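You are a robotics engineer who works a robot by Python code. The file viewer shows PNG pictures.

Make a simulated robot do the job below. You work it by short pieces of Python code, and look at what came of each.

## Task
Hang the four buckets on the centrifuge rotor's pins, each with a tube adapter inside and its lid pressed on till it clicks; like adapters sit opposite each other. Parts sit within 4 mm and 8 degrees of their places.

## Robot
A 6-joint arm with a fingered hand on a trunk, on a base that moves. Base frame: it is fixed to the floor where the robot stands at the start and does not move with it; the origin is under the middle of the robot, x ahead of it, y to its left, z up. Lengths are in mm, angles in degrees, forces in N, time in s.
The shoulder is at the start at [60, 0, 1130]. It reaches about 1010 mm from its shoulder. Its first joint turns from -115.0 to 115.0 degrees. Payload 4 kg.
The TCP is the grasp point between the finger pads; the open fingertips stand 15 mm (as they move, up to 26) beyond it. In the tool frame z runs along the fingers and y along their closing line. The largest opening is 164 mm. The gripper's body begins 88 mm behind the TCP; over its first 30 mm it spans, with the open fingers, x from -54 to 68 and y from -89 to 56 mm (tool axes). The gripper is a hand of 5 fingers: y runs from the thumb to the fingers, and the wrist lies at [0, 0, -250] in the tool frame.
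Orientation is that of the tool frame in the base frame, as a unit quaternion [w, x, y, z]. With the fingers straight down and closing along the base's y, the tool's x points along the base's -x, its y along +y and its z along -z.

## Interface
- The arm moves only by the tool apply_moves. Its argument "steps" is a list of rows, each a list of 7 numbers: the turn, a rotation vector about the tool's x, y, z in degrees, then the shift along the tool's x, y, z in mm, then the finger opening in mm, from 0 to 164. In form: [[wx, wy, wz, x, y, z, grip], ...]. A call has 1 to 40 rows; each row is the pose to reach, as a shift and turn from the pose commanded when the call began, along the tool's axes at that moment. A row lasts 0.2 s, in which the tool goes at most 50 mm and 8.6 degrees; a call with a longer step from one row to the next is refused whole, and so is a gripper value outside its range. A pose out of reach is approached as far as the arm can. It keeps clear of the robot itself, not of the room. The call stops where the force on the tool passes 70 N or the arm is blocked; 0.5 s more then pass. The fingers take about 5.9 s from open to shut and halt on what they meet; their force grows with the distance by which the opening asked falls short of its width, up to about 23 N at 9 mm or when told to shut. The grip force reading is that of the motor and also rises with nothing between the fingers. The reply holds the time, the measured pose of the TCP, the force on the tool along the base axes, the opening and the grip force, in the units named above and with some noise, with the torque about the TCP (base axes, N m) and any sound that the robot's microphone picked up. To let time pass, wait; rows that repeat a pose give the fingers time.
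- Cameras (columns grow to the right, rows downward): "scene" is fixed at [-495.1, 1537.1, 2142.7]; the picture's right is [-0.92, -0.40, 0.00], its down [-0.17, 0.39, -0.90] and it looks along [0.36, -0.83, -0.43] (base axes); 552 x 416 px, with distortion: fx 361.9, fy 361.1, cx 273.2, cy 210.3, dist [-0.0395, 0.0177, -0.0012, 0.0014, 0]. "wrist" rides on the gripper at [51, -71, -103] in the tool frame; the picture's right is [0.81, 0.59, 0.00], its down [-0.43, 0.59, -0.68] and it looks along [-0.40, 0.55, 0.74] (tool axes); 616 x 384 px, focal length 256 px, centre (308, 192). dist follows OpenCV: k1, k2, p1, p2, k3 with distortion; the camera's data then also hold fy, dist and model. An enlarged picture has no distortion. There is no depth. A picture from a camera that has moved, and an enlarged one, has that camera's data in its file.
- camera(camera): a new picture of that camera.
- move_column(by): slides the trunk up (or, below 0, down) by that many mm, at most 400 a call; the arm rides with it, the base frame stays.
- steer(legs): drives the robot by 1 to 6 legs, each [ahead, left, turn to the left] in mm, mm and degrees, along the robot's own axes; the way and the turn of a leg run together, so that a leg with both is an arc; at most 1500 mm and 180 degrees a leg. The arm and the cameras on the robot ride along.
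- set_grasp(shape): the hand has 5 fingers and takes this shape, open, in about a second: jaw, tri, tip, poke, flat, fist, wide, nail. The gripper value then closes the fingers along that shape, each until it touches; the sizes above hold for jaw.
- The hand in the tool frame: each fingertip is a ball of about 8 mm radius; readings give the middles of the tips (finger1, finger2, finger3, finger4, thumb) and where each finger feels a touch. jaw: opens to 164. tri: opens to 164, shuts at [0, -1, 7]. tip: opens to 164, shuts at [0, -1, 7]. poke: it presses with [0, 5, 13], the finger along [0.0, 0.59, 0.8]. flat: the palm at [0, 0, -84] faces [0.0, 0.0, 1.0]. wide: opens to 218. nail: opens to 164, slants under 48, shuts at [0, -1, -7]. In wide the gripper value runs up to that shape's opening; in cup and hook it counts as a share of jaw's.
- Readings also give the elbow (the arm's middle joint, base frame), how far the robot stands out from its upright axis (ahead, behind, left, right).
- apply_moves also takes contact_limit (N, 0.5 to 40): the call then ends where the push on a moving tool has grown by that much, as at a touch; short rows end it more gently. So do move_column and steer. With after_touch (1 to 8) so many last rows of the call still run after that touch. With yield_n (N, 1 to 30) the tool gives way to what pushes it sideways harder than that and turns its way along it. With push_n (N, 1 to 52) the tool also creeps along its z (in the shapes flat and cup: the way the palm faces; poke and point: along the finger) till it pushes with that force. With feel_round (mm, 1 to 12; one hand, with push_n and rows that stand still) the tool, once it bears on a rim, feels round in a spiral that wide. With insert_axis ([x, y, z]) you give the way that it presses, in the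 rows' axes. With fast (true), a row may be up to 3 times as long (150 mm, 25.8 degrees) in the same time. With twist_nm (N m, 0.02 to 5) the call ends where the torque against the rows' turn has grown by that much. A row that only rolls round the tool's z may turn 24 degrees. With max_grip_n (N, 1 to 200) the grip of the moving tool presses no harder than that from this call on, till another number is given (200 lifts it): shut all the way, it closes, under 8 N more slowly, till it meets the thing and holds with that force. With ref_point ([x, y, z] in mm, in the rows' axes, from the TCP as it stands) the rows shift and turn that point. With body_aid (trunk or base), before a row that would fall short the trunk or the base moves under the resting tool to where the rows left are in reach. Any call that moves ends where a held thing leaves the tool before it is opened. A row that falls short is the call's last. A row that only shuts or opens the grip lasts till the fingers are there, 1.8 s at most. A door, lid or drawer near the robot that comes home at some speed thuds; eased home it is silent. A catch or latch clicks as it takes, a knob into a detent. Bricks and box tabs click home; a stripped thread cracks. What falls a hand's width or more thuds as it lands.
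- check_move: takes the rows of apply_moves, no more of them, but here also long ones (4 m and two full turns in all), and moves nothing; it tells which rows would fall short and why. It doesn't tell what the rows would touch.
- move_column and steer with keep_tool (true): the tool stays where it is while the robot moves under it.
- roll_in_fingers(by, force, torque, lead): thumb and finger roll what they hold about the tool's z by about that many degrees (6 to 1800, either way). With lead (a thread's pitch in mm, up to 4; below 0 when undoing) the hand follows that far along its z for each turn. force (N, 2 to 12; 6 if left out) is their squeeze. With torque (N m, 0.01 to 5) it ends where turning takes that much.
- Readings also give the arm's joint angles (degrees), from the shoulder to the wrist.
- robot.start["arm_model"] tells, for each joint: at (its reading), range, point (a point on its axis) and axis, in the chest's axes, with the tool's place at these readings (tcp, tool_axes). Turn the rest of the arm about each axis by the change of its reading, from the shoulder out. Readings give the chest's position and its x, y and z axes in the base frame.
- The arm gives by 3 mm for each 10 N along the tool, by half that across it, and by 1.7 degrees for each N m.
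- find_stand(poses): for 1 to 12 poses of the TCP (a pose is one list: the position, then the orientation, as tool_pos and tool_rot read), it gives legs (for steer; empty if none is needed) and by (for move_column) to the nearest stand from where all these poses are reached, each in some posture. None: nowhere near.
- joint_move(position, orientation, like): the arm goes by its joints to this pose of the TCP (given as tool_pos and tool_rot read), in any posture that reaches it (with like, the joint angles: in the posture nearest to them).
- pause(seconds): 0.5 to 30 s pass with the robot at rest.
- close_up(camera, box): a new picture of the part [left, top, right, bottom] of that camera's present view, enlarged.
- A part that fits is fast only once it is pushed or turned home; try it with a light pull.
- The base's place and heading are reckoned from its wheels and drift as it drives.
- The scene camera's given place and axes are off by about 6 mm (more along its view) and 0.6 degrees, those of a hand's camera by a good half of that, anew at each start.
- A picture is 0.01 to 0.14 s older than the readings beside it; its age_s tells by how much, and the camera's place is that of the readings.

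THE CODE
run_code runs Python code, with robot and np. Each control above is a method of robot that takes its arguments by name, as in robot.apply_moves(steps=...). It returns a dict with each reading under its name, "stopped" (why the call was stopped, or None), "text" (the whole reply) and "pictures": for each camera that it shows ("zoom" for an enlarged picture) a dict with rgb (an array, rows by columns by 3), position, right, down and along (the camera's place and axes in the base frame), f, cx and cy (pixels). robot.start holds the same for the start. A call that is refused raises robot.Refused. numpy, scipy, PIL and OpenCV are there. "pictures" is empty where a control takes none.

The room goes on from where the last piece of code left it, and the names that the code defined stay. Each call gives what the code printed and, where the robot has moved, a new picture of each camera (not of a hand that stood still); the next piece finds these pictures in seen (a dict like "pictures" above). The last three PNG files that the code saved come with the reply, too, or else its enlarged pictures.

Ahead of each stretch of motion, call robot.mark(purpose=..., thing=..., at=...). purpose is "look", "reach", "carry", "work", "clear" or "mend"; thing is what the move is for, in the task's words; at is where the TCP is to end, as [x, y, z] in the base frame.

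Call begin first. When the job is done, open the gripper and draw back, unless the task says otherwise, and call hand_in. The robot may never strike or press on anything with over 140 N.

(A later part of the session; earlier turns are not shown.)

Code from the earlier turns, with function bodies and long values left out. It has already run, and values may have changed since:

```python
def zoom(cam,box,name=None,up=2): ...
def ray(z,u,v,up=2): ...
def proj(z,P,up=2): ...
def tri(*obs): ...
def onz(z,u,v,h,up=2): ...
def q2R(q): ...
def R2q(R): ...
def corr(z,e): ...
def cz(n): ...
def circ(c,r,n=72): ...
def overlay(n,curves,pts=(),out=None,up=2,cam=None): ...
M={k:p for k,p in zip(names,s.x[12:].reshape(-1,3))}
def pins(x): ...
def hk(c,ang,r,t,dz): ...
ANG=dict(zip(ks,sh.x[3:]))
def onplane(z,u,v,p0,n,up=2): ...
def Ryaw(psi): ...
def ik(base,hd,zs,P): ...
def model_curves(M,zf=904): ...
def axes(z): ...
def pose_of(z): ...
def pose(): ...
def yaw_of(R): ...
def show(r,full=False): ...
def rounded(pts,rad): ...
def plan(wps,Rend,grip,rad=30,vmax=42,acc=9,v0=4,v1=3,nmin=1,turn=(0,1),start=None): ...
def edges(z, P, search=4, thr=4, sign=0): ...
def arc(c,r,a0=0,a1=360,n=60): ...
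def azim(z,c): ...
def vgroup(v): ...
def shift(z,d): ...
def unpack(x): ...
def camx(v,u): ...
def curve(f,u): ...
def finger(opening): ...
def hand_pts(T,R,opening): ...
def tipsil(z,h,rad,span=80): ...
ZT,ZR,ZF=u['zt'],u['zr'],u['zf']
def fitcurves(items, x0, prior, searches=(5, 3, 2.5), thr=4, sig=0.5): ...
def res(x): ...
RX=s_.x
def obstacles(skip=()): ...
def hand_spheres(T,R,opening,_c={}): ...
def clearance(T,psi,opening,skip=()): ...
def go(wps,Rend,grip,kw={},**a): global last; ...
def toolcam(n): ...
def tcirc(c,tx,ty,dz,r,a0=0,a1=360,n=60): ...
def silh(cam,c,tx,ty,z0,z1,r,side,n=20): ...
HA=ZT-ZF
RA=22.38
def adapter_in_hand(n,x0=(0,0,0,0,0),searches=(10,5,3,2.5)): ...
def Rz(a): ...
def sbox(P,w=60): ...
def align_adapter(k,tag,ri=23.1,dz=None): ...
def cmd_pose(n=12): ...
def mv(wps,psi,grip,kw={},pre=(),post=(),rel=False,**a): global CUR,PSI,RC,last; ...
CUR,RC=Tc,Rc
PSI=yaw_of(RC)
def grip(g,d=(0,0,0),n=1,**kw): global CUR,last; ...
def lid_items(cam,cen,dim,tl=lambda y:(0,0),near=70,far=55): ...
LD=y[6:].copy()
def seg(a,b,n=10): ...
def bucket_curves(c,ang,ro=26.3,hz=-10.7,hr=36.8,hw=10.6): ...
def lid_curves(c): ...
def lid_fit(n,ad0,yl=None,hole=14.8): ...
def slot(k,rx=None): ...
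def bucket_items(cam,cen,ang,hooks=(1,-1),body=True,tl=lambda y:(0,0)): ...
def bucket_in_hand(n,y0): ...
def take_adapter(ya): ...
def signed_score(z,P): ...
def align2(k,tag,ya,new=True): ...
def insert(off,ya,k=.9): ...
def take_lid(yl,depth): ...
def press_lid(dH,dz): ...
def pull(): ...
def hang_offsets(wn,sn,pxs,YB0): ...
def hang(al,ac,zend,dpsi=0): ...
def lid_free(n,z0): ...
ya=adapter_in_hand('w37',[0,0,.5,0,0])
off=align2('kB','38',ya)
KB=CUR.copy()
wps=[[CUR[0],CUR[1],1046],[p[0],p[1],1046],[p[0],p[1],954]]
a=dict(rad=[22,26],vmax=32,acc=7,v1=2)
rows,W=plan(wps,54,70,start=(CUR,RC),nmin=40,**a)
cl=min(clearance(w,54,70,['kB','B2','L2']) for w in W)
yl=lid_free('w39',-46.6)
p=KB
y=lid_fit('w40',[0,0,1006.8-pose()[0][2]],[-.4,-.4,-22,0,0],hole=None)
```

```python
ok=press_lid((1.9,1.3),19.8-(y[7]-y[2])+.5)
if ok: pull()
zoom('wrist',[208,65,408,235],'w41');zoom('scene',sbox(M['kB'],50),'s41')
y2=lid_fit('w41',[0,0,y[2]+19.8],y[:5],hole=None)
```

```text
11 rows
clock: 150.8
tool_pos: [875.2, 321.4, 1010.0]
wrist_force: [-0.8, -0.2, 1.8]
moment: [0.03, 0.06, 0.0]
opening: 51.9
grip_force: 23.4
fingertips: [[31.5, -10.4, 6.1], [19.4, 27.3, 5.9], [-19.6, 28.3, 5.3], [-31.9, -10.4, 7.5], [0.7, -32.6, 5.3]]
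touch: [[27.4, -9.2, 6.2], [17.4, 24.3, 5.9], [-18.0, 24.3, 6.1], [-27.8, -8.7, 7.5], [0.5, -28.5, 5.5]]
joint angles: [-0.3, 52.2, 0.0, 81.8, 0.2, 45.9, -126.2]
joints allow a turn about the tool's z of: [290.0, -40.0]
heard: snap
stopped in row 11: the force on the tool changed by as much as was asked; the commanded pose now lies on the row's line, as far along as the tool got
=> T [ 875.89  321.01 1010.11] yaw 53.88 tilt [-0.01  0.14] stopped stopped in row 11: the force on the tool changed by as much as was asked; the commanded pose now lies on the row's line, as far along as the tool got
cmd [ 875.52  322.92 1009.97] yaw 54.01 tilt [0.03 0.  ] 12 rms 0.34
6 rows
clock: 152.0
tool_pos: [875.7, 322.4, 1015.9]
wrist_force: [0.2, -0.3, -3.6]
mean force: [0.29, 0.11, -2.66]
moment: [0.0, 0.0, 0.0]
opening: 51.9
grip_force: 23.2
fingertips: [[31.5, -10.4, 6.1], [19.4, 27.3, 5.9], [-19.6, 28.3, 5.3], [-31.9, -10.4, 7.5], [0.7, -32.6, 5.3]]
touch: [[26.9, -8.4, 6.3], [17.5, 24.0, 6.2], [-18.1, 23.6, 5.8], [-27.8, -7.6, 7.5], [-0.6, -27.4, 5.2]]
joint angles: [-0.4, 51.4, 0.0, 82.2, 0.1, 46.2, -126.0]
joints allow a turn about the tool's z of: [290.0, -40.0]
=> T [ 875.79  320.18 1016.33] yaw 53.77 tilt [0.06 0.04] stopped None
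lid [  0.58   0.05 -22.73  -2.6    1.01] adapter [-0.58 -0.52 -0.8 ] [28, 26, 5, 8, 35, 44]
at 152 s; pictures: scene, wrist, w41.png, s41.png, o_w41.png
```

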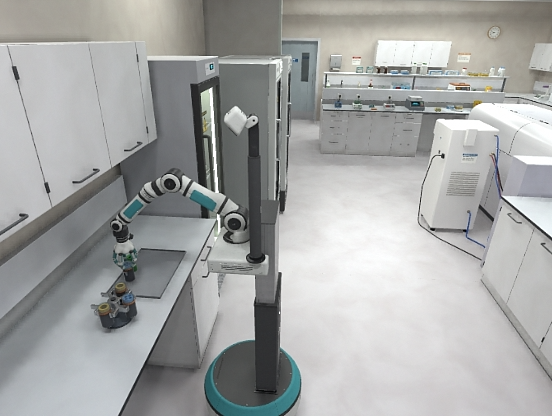

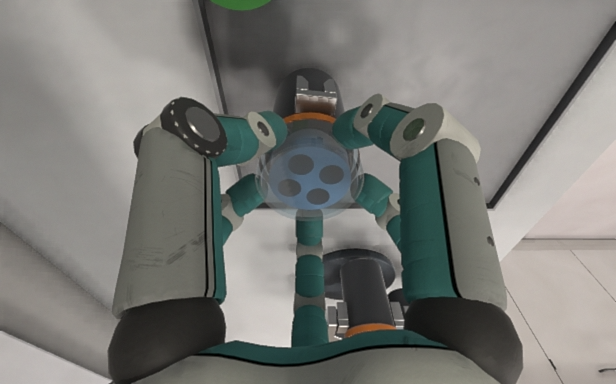

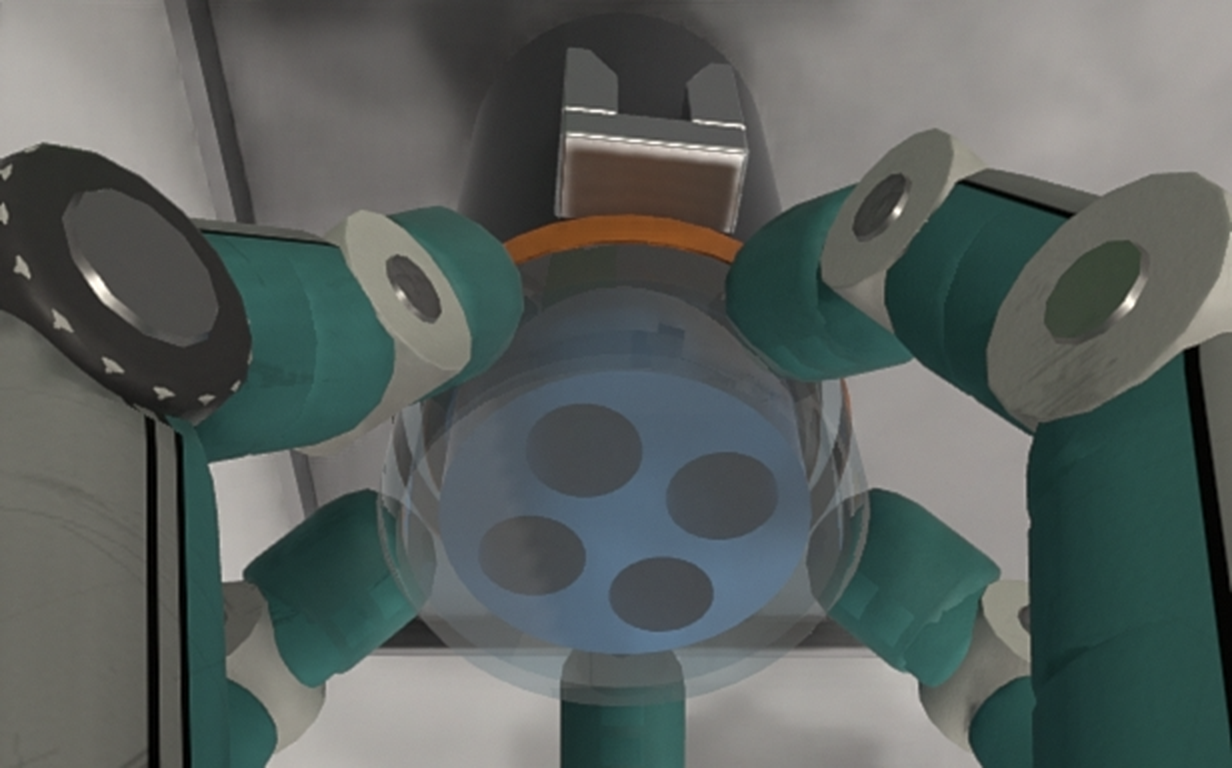

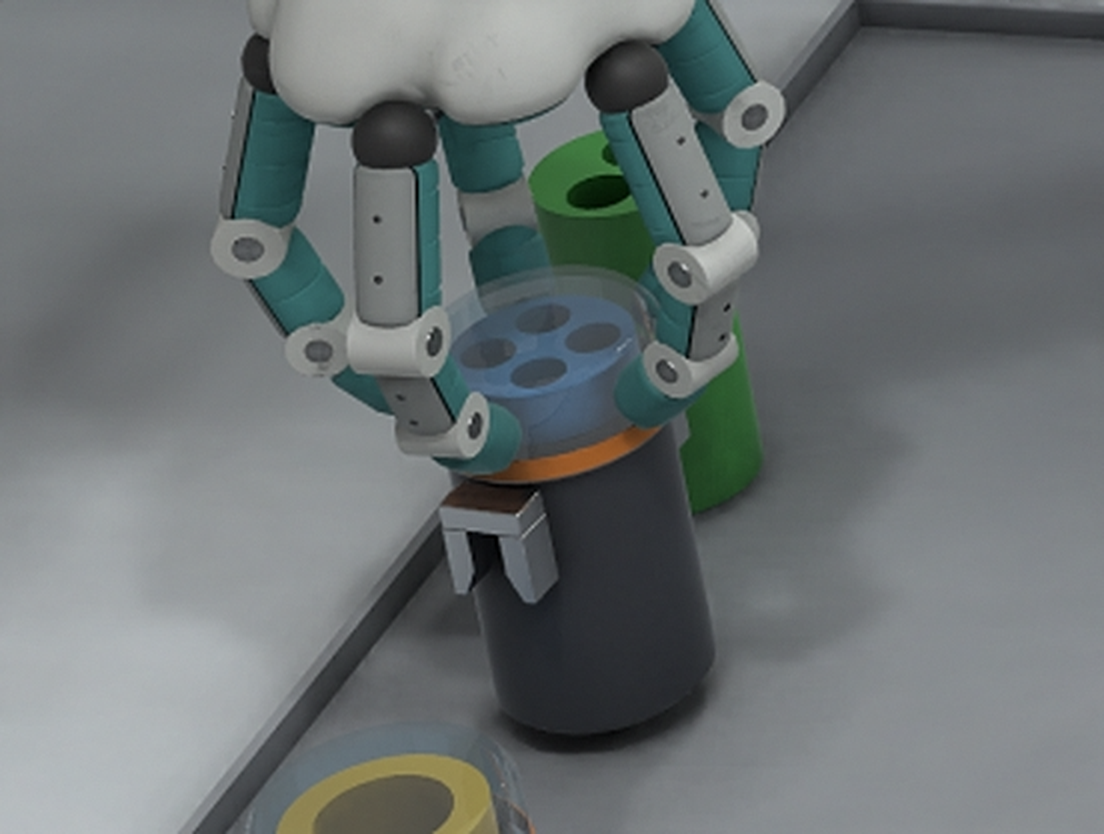

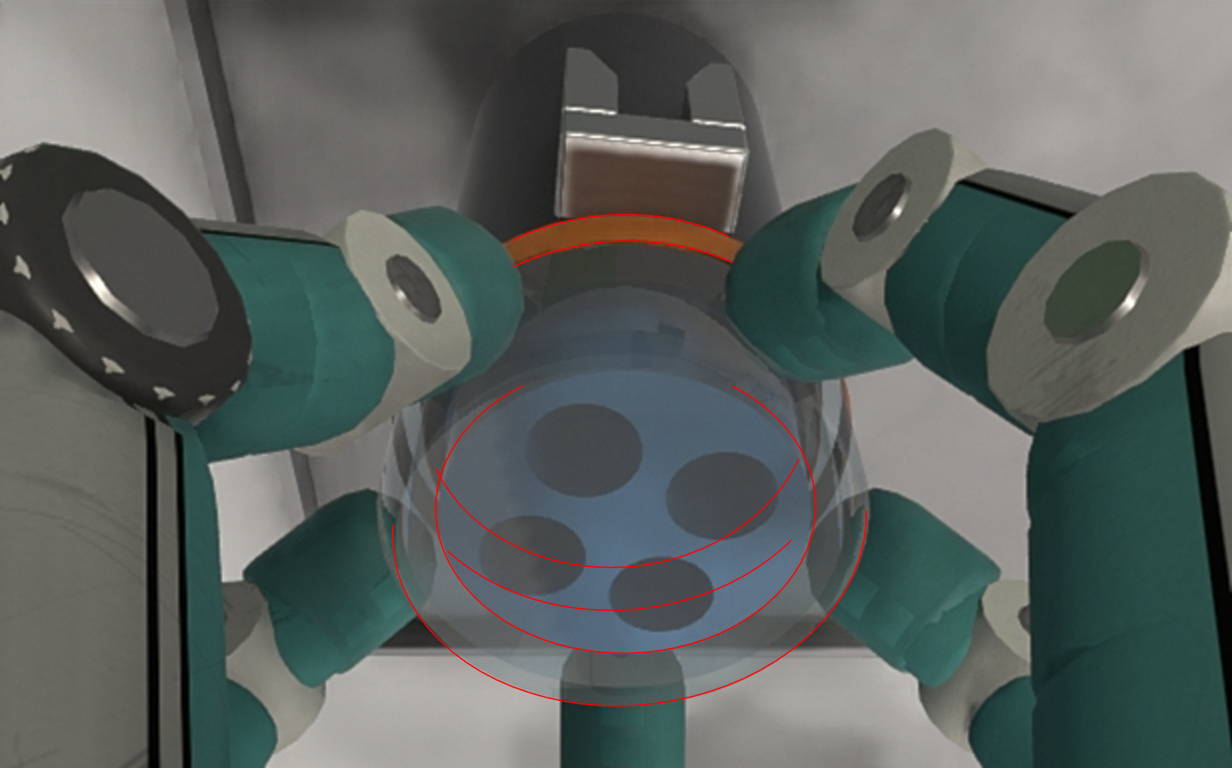

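```python
zoom('wrist',[228,45,388,145],'w42');YB=bucket_in_hand('w42',[-.2,-.3,-15,ANG['kB']-PSI,0,0])
S,ax=slot(1);print(S,ax)
psi=ax-YB[3]
robot.mark(purpose='carry',thing='bucket',at=[float(S[0]),float(S[1]),1043])
g=S+[1,2.8,0]
wps=[[CUR[0],CUR[1],1142],[g[0],g[1],1152],[g[0],g[1],1120]];a=dict(rad=[90,30],vmax=36,acc=6,v1=2,turn=(.15,.9))
rows,W=plan(wps,psi,30,start=(CUR,RC),**a);t=robot.check_move(steps=rows)['text'];print(t)
assert t.startswith('every row') and abs(psi-58)<5
mv(wps,psi,30,**a)
zoom('wrist',[228,35,388,135],'w43');zoom('scene',sbox(S+[-20,0,25],65),'s43')
overlay('w43',[],pins(RX));overlay('s43',[],pins(RX))
```

```text
bucket in hand [ -0.35  -0.6  -14.23  48.71   0.33   0.25] [0.05 0.07 0.16 0.06 0.03 0.03]
[ 792.86  604.63 1005.38] 106.73934279873802
every row is in reach
fingertips at the last pose, as now bent (base frame): [[786.0, 575.0, 1113.0], [761.0, 604.0, 1113.0], [781.0, 639.0, 1113.0], [820.0, 629.0, 1112.0], [822.0, 590.0, 1113.0]]
17 rows
clock: 155.8
tool_pos: [794.8, 607.6, 1119.7]
wrist_force: [-0.7, -0.5, -3.0]
moment: [-0.02, 0.0, -0.01]
opening: 51.9
grip_force: 22.6
fingertips: [[31.5, -10.4, 6.1], [19.4, 26.6, 5.7], [-19.6, 28.3, 5.3], [-31.9, -10.4, 7.5], [0.7, -32.6, 5.3]]
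touch: [[26.9, -9.4, 6.5], [15.1, 24.4, 6.0], [-18.0, 24.7, 5.4], [-28.5, -7.6, 6.8], [0.6, -27.8, 6.3]]
joint angles: [-25.4, 54.7, 0.0, 59.3, 0.1, 65.8, -105.1]
joints allow a turn about the tool's z of: [270.0, -60.0]
=> T [ 795.83  605.74 1119.61] yaw 57.74 tilt [-0.08  0.04] stopped None
at 156 s; pictures: scene, wrist, s43.png, o_w43.png, o_s43.png
```

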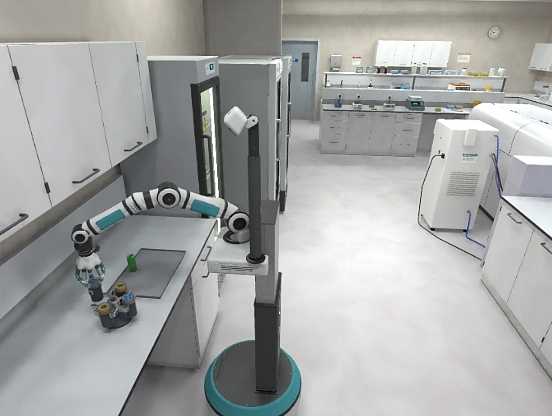

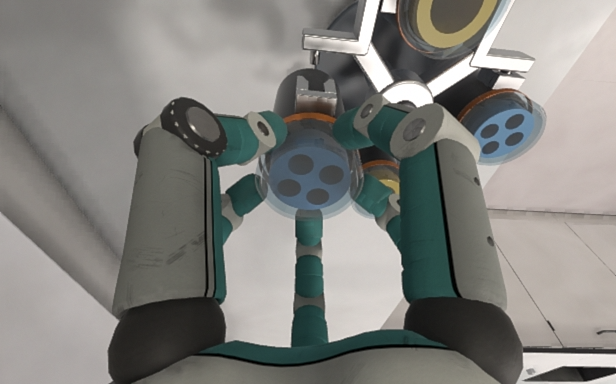

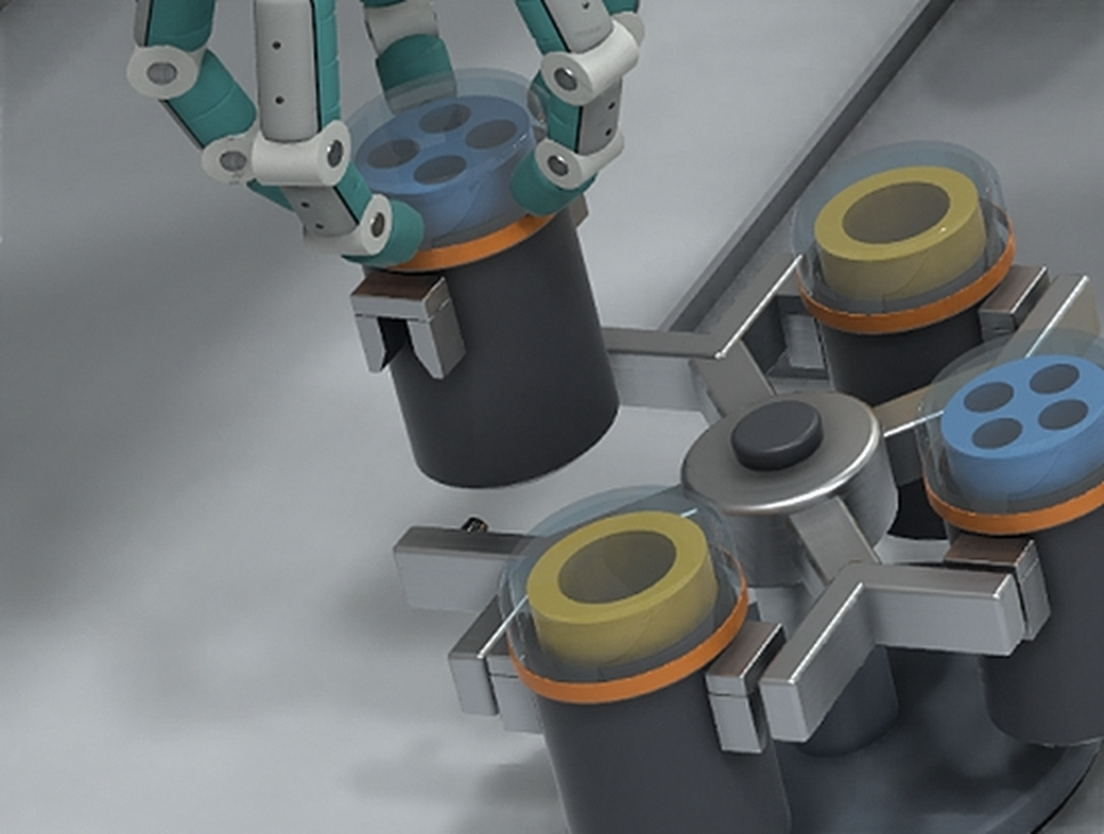

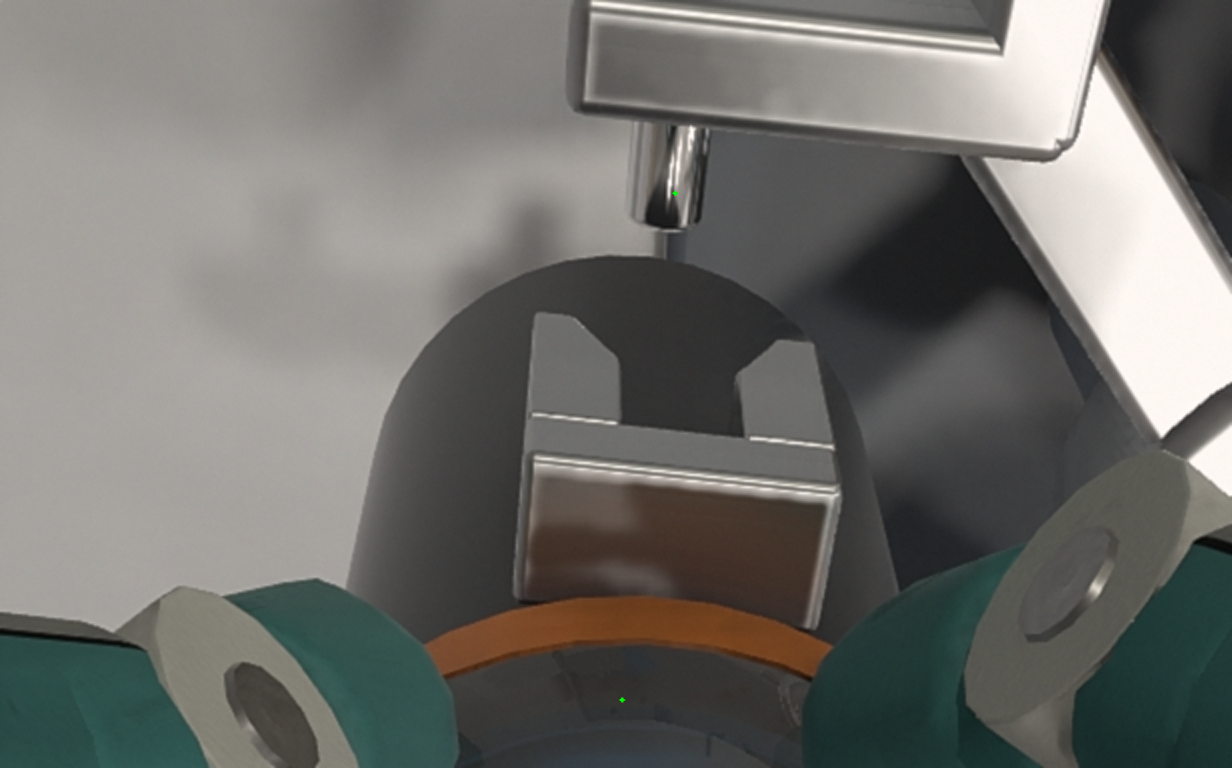

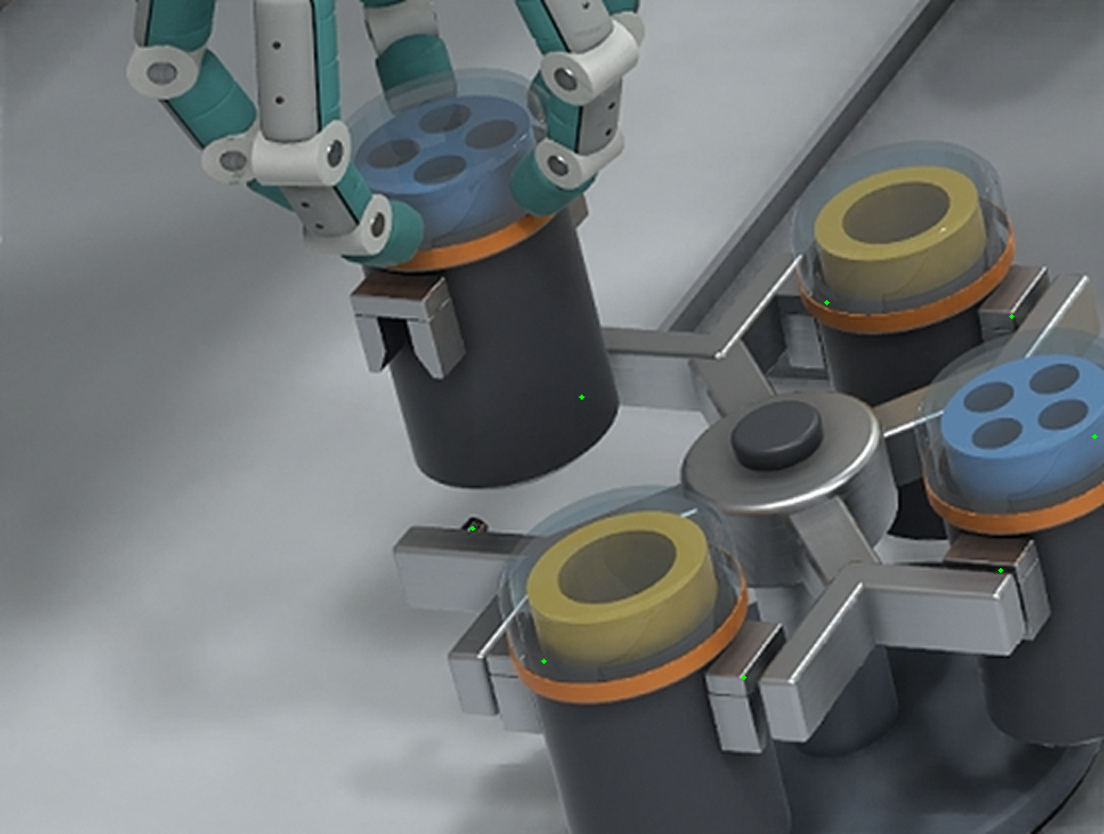

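```python
YB=hang_offsets('w43','s43',[((664,219),1005.4),((627,216),1005.4),((701,223),1005.4),((580,110),1014.5),((1048,157),1014.5)],[-.2,-.3,-15,48.7,0,0])
```

```text
bucket in hand [ -0.06  -0.64 -14.39  48.2    0.26   0.12] [0.06 0.07 0.17 0.06 0.03 0.03]
bucket heading 105.93953923149326 pins 106.73934279873802
(664, 219) along -25.97 across 2.17
(627, 216) along -25.86 across -1.65
(701, 223) along -25.99 across 6.02
(580, 110) along -37.37 across -7.52
(1048, 157) along -38.04 across 37.98
[ 790.75  606.84 1105.21  105.81] [0.09 0.08 0.05 0.14]
scene: slot minus bucket, along/across [-2.73 -1.39] per mm lower [1.22 0.93]
at 156 s; pictures: o_w43.png, o_s43.png
```

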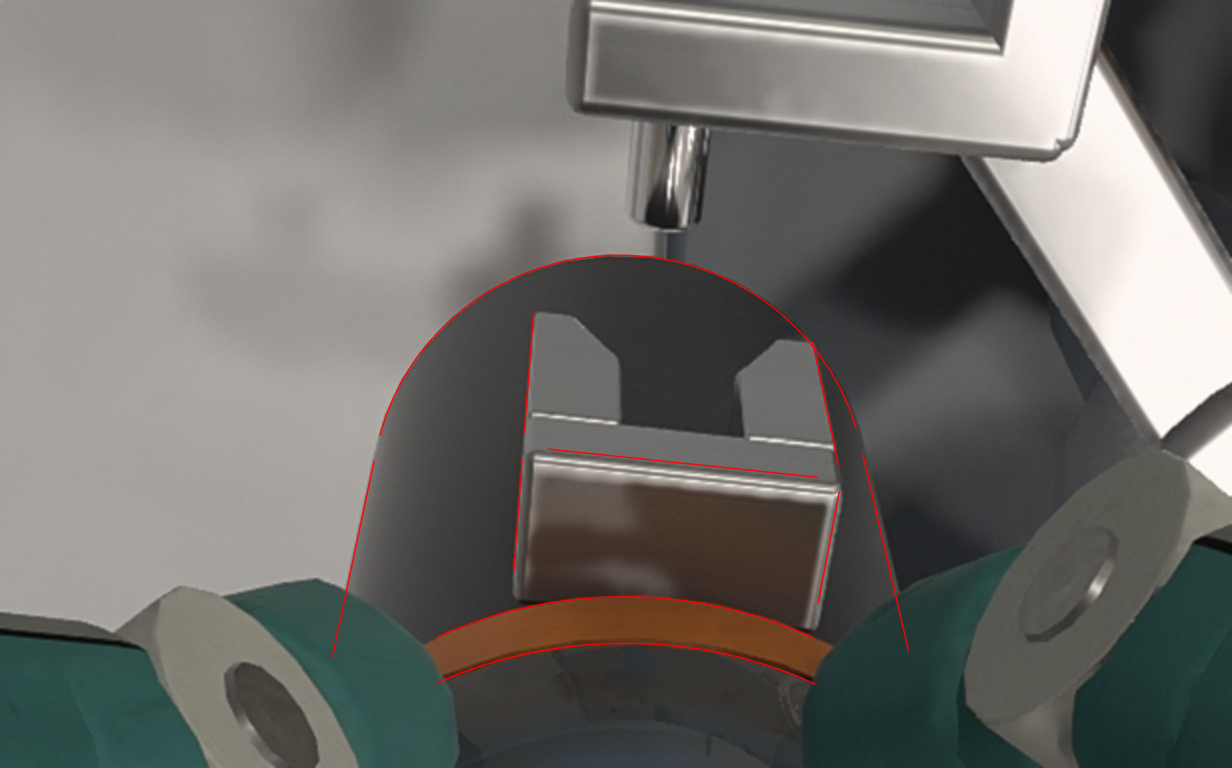

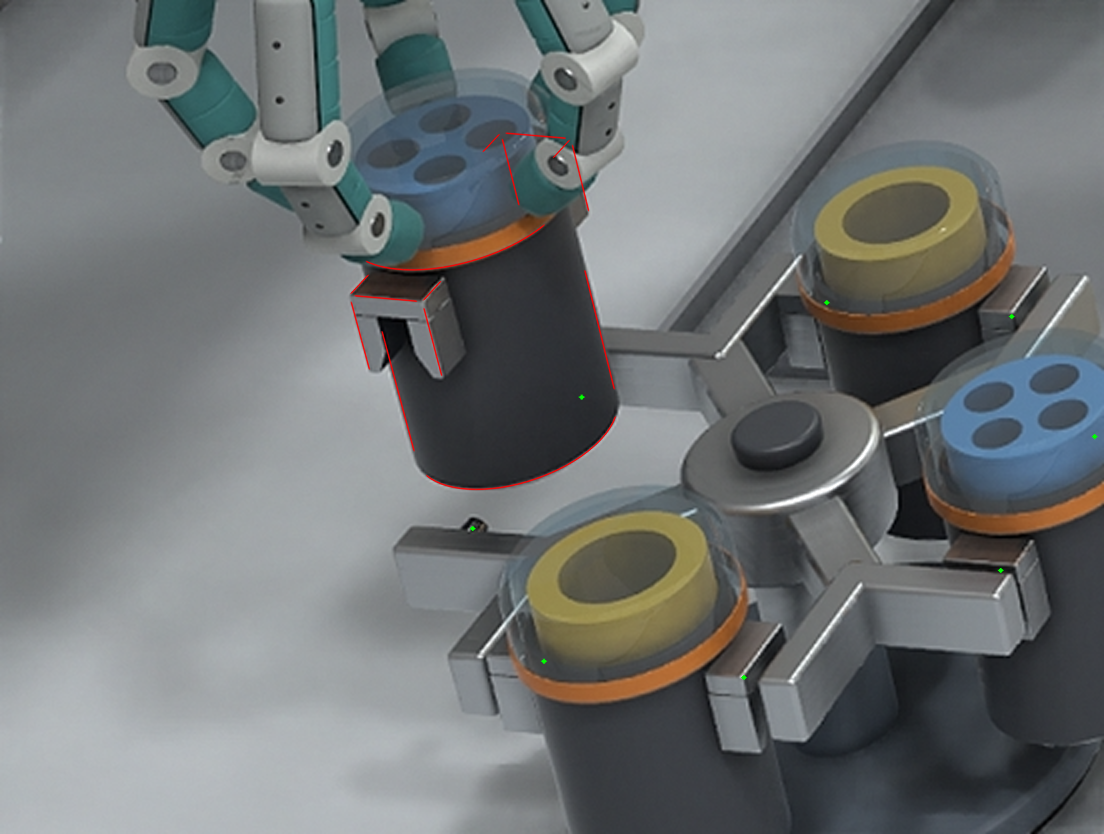

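```python
hang(1.6,2.2,1040.8,.8)
zoom('wrist',[228,45,388,145],'w44');zoom('scene',sbox(S+[-20,0,0],60),'s44')
```

```text
21 rows
clock: 160.7
tool_pos: [791.4, 607.3, 1042.1]
wrist_force: [1.5, 0.3, -1.8]
moment: [0.01, -0.04, -0.01]
opening: 51.9
grip_force: 22.9
fingertips: [[31.5, -10.4, 6.1], [19.4, 26.6, 5.7], [-19.6, 28.3, 5.3], [-31.9, -10.4, 7.5], [0.7, -32.6, 5.3]]
touch: [[26.9, -8.8, 5.7], [15.9, 24.0, 6.0], [-18.1, 23.6, 6.3], [-27.8, -8.5, 6.8], [-0.4, -27.9, 6.1]]
joint angles: [-25.7, 60.7, 0.0, 59.8, 0.0, 59.4, -105.8]
joints allow a turn about the tool's z of: [270.0, -60.0]
stopped in row 21: the force on the tool changed by as much as was asked; the commanded pose now lies on the row's line, as far along as the tool got
=> T [ 790.66  607.55 1042.89] yaw 58.86 tilt [-0.07 -0.03] stopped stopped in row 21: the force on the tool changed by as much as was asked; the commanded pose now lies on the row's line, as far along as the tool got
cmd [ 791.33  608.47 1043.79] yaw 58.83 tilt [-0.02 -0.01] 12 rms 0.33
at 161 s; pictures: scene, wrist, w44.png, s44.png
```

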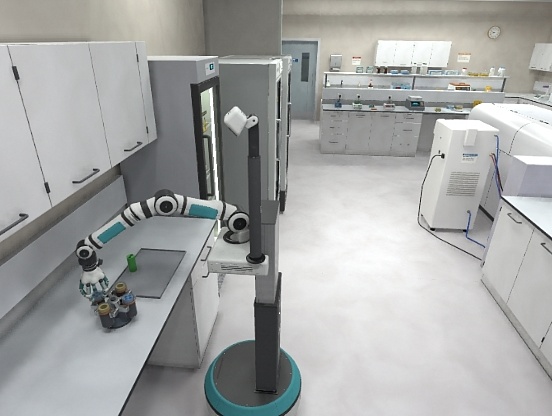

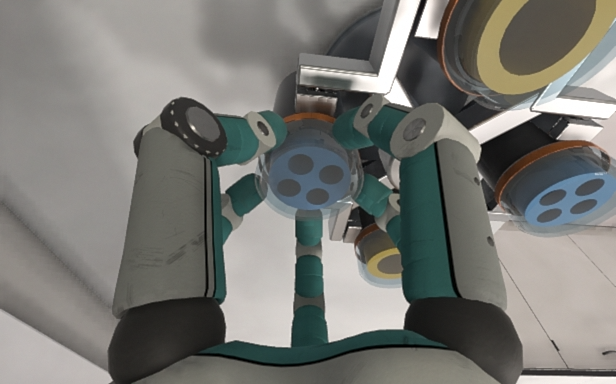

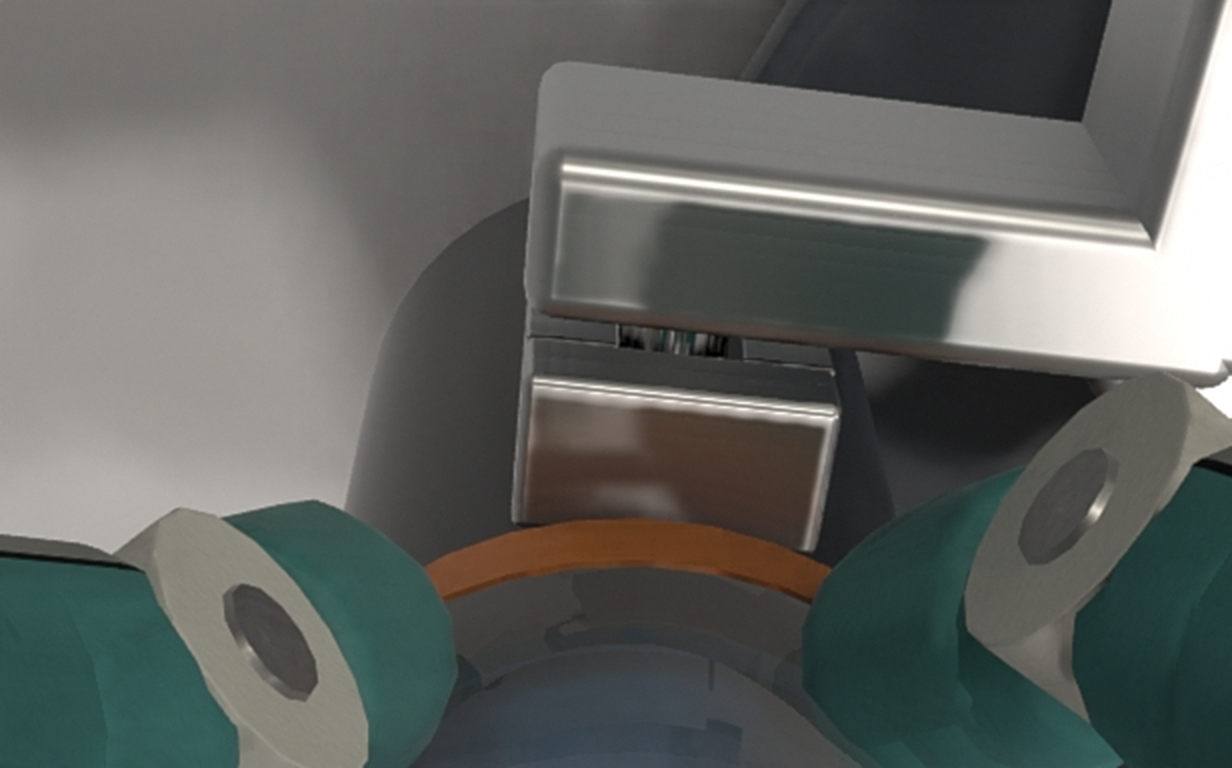

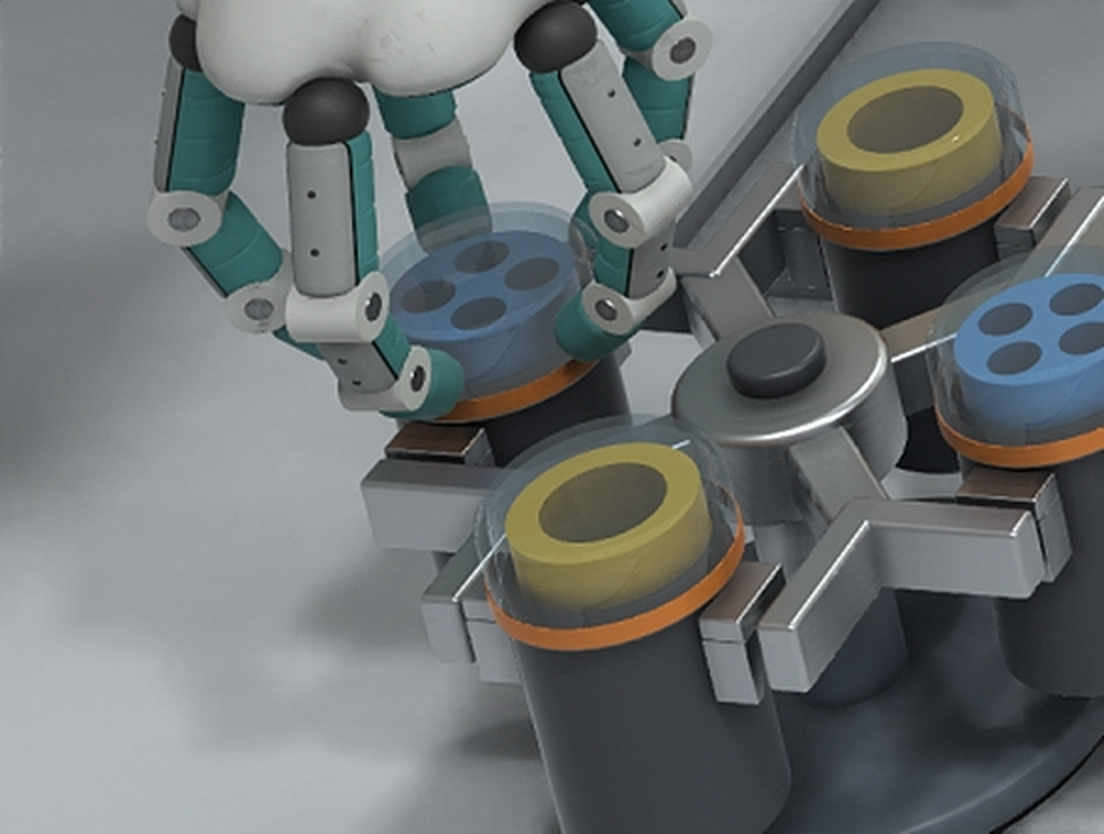

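```python
robot.mark(purpose='clear',thing='bucket',at=[735,470,1230])
grip(67)
mv([[CUR[0],CUR[1],1130],[735,470,1230]],None,lambda f,w:67 if w[2]<1085 else 130,rad=45,vmax=32,acc=7)
zoom('scene',sbox([718,585,990],72),'s45')
zoom('wrist',[225,85,445,245],'w45')
cs=cz('s45');cur=[]
for k in range(4):
    c0=slot(k)[0]+[0,0,20.7];az=azim(cs,c0)
    it=[(cs,lambda y:arc(c0+[y[0],y[1],-6.7],LD[0],az-65,az+65,30),1),(cs,lambda y:arc(c0+[y[0],y[1],-6.7+LD[2]],LD[1],az-65,az+65,30),1),(cs,lambda y:arc(c0+[y[2],y[3],13.1],RA),1)]
    y,sd,ne=fitcurves(it,np.zeros(4),np.full(4,3.),(3,2.5,2),thr=1.5);print(k,'lid offset',y[:2],'adapter offset',y[2:],ne)
    cur+=[f(np.zeros(4)) for c_,f,w in it]+bucket_curves(c0,slot(k)[1])[3::2]
overlay('s45',cur)
```

```text
clock: 162.1
tool_pos: [790.9, 607.2, 1042.0]
wrist_force: [0.6, 0.3, -1.1]
mean force: [0.42, -0.1, 0.52]
moment: [-0.03, 0.01, 0.02]
opening: 67.2
grip_force: 0.0
fingertips: [[39.0, -12.9, 7.2], [24.8, 35.1, 6.0], [-23.8, 33.7, 6.6], [-39.9, -12.5, 7.1], [0.0, -42.2, 7.2]]
joint angles: [-25.7, 60.8, 0.0, 59.7, 0.0, 59.5, -105.7]
joints allow a turn about the tool's z of: [270.0, -60.0]
=> T [ 790.23  607.46 1042.79] yaw 58.89 tilt [-0.12 -0.13] stopped None
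12 rows
clock: 164.9
tool_pos: [734.9, 470.4, 1229.5]
wrist_force: [0.5, 0.0, 0.9]
moment: [-0.01, 0.02, 0.0]
opening: 128.4
grip_force: 0.0
fingertips: [[69.5, -22.2, 7.4], [42.7, 59.1, 6.7], [-42.6, 59.1, 6.8], [-69.7, -22.0, 6.2], [-0.2, -72.3, 6.7]]
joint angles: [-19.4, 25.3, 0.0, 91.9, 0.0, 62.8, -112.1]
joints allow a turn about the tool's z of: [280.0, -60.0]
=> T [ 735.67  469.22 1229.87] yaw 58.84 tilt [-0.07 -0.05] stopped None
0 lid offset [ 0.85 -0.31] adapter offset [ 2.15 -1.58] [30, 19, 60]
1 lid offset [-0.51 -0.11] adapter offset [ 0.01 -0.37] [22, 30, 59]
2 lid offset [0.74 0.06] adapter offset [ 1.96 -1.22] [30, 30, 56]
3 lid offset [0.17 0.14] adapter offset [ 0.81 -0.09] [27, 30, 57]
at 165 s; pictures: scene, wrist, s45.png, w45.png, o_s45.png
```

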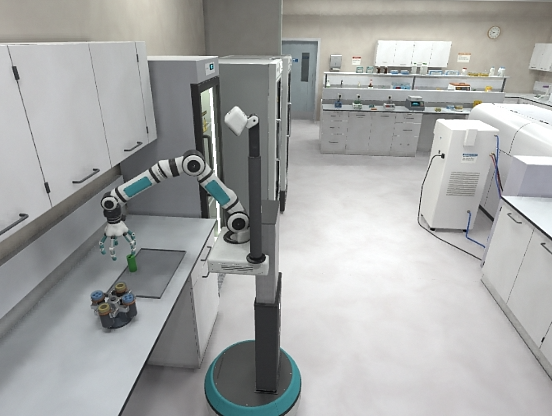

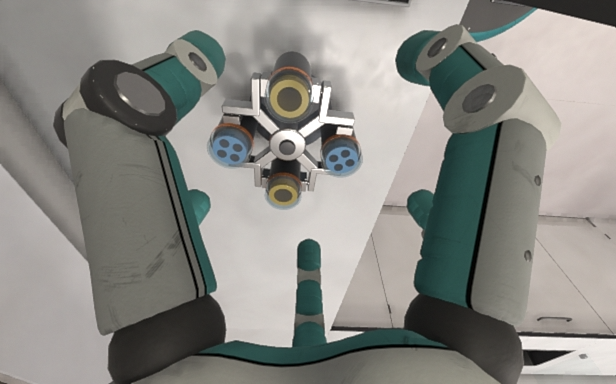

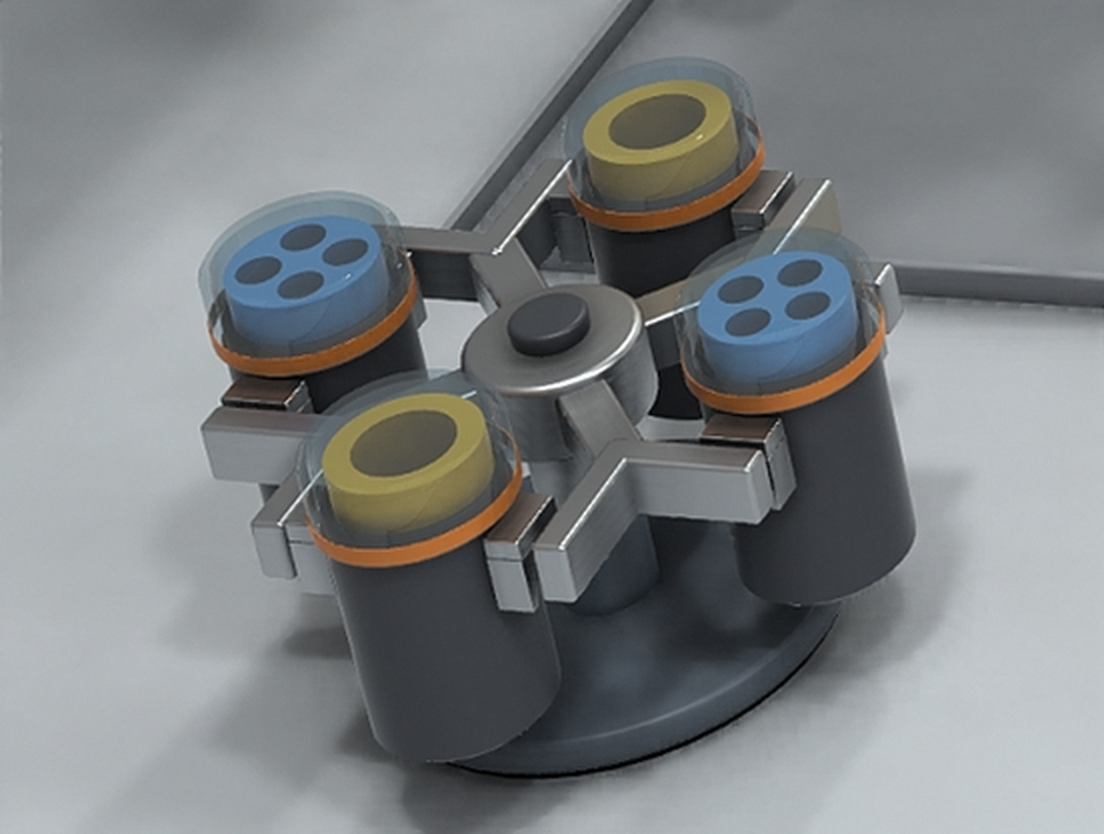

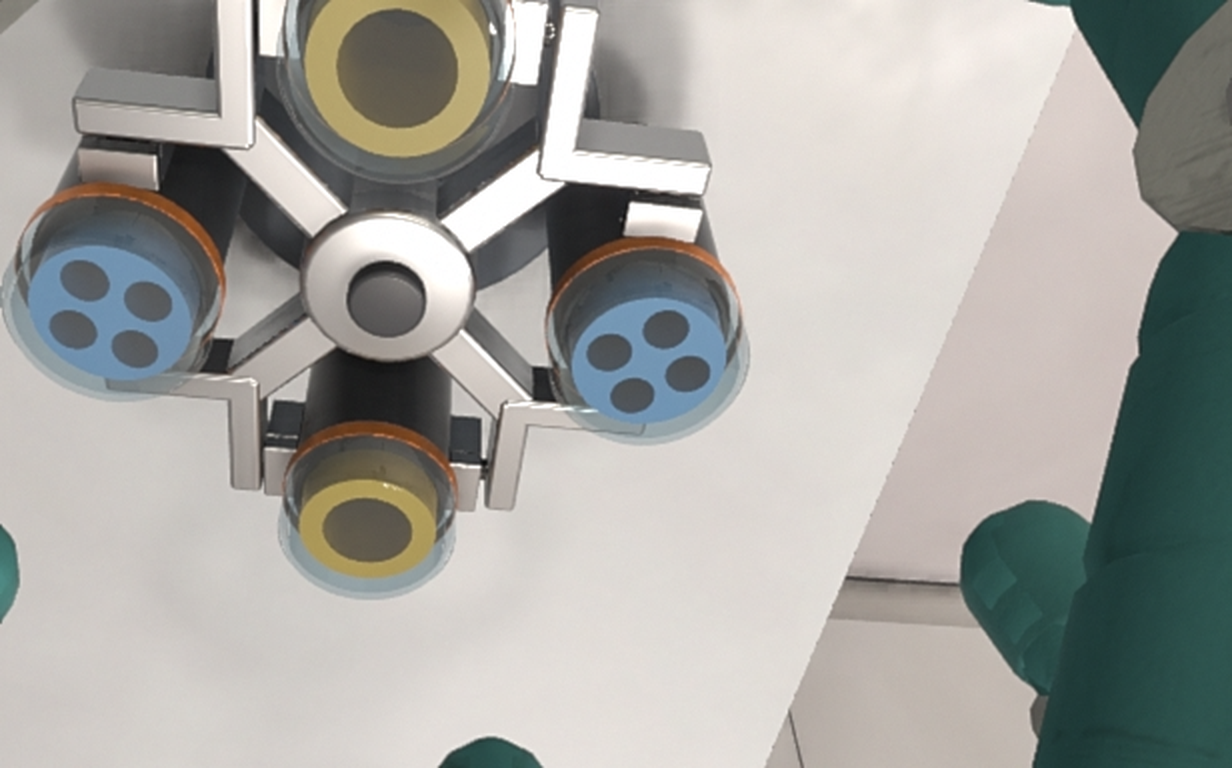

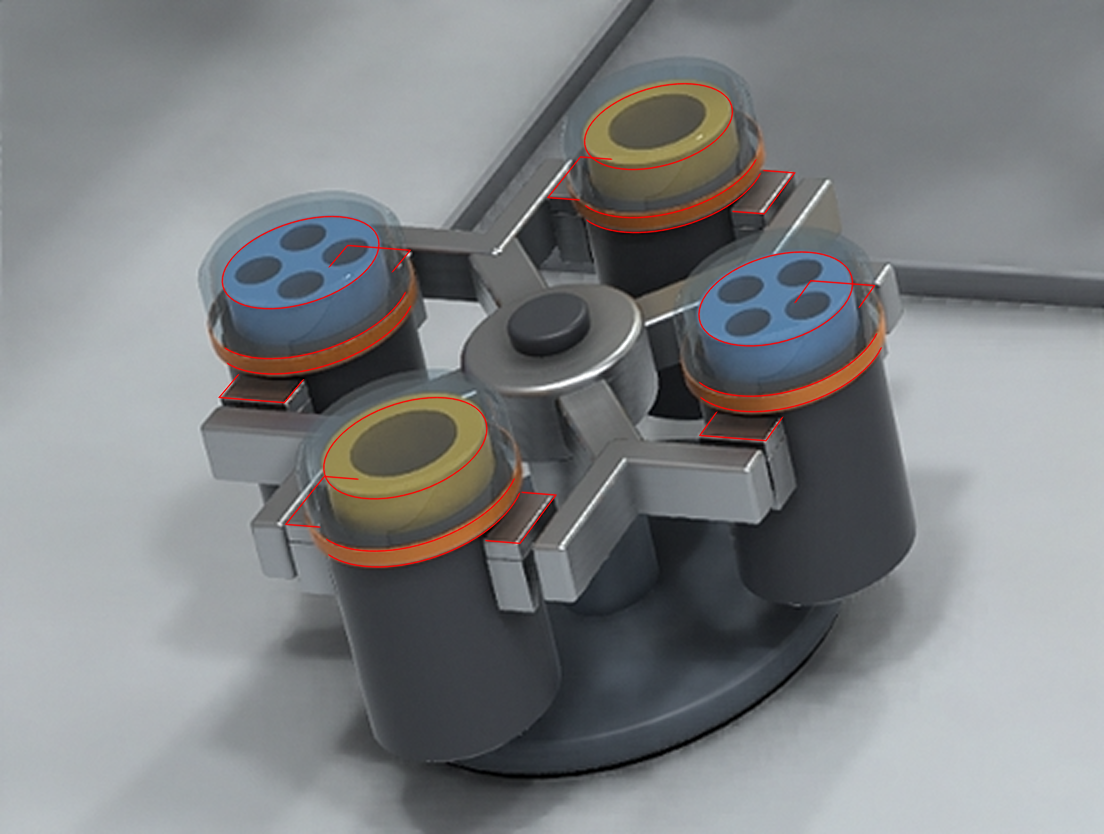

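```python
zoom('scene',[120,232,195,288],'s46')
overlay('s46',[circ(M['G'],RA),circ([*M['G'][:2],ZF],RA)],[onz(cz('s_tray2'),975,277,913.5)])
zoom('wrist',[190,40,385,220],'w46')
```

```text
at 165 s; pictures: s46.png, o_s46.png, w46.png
```

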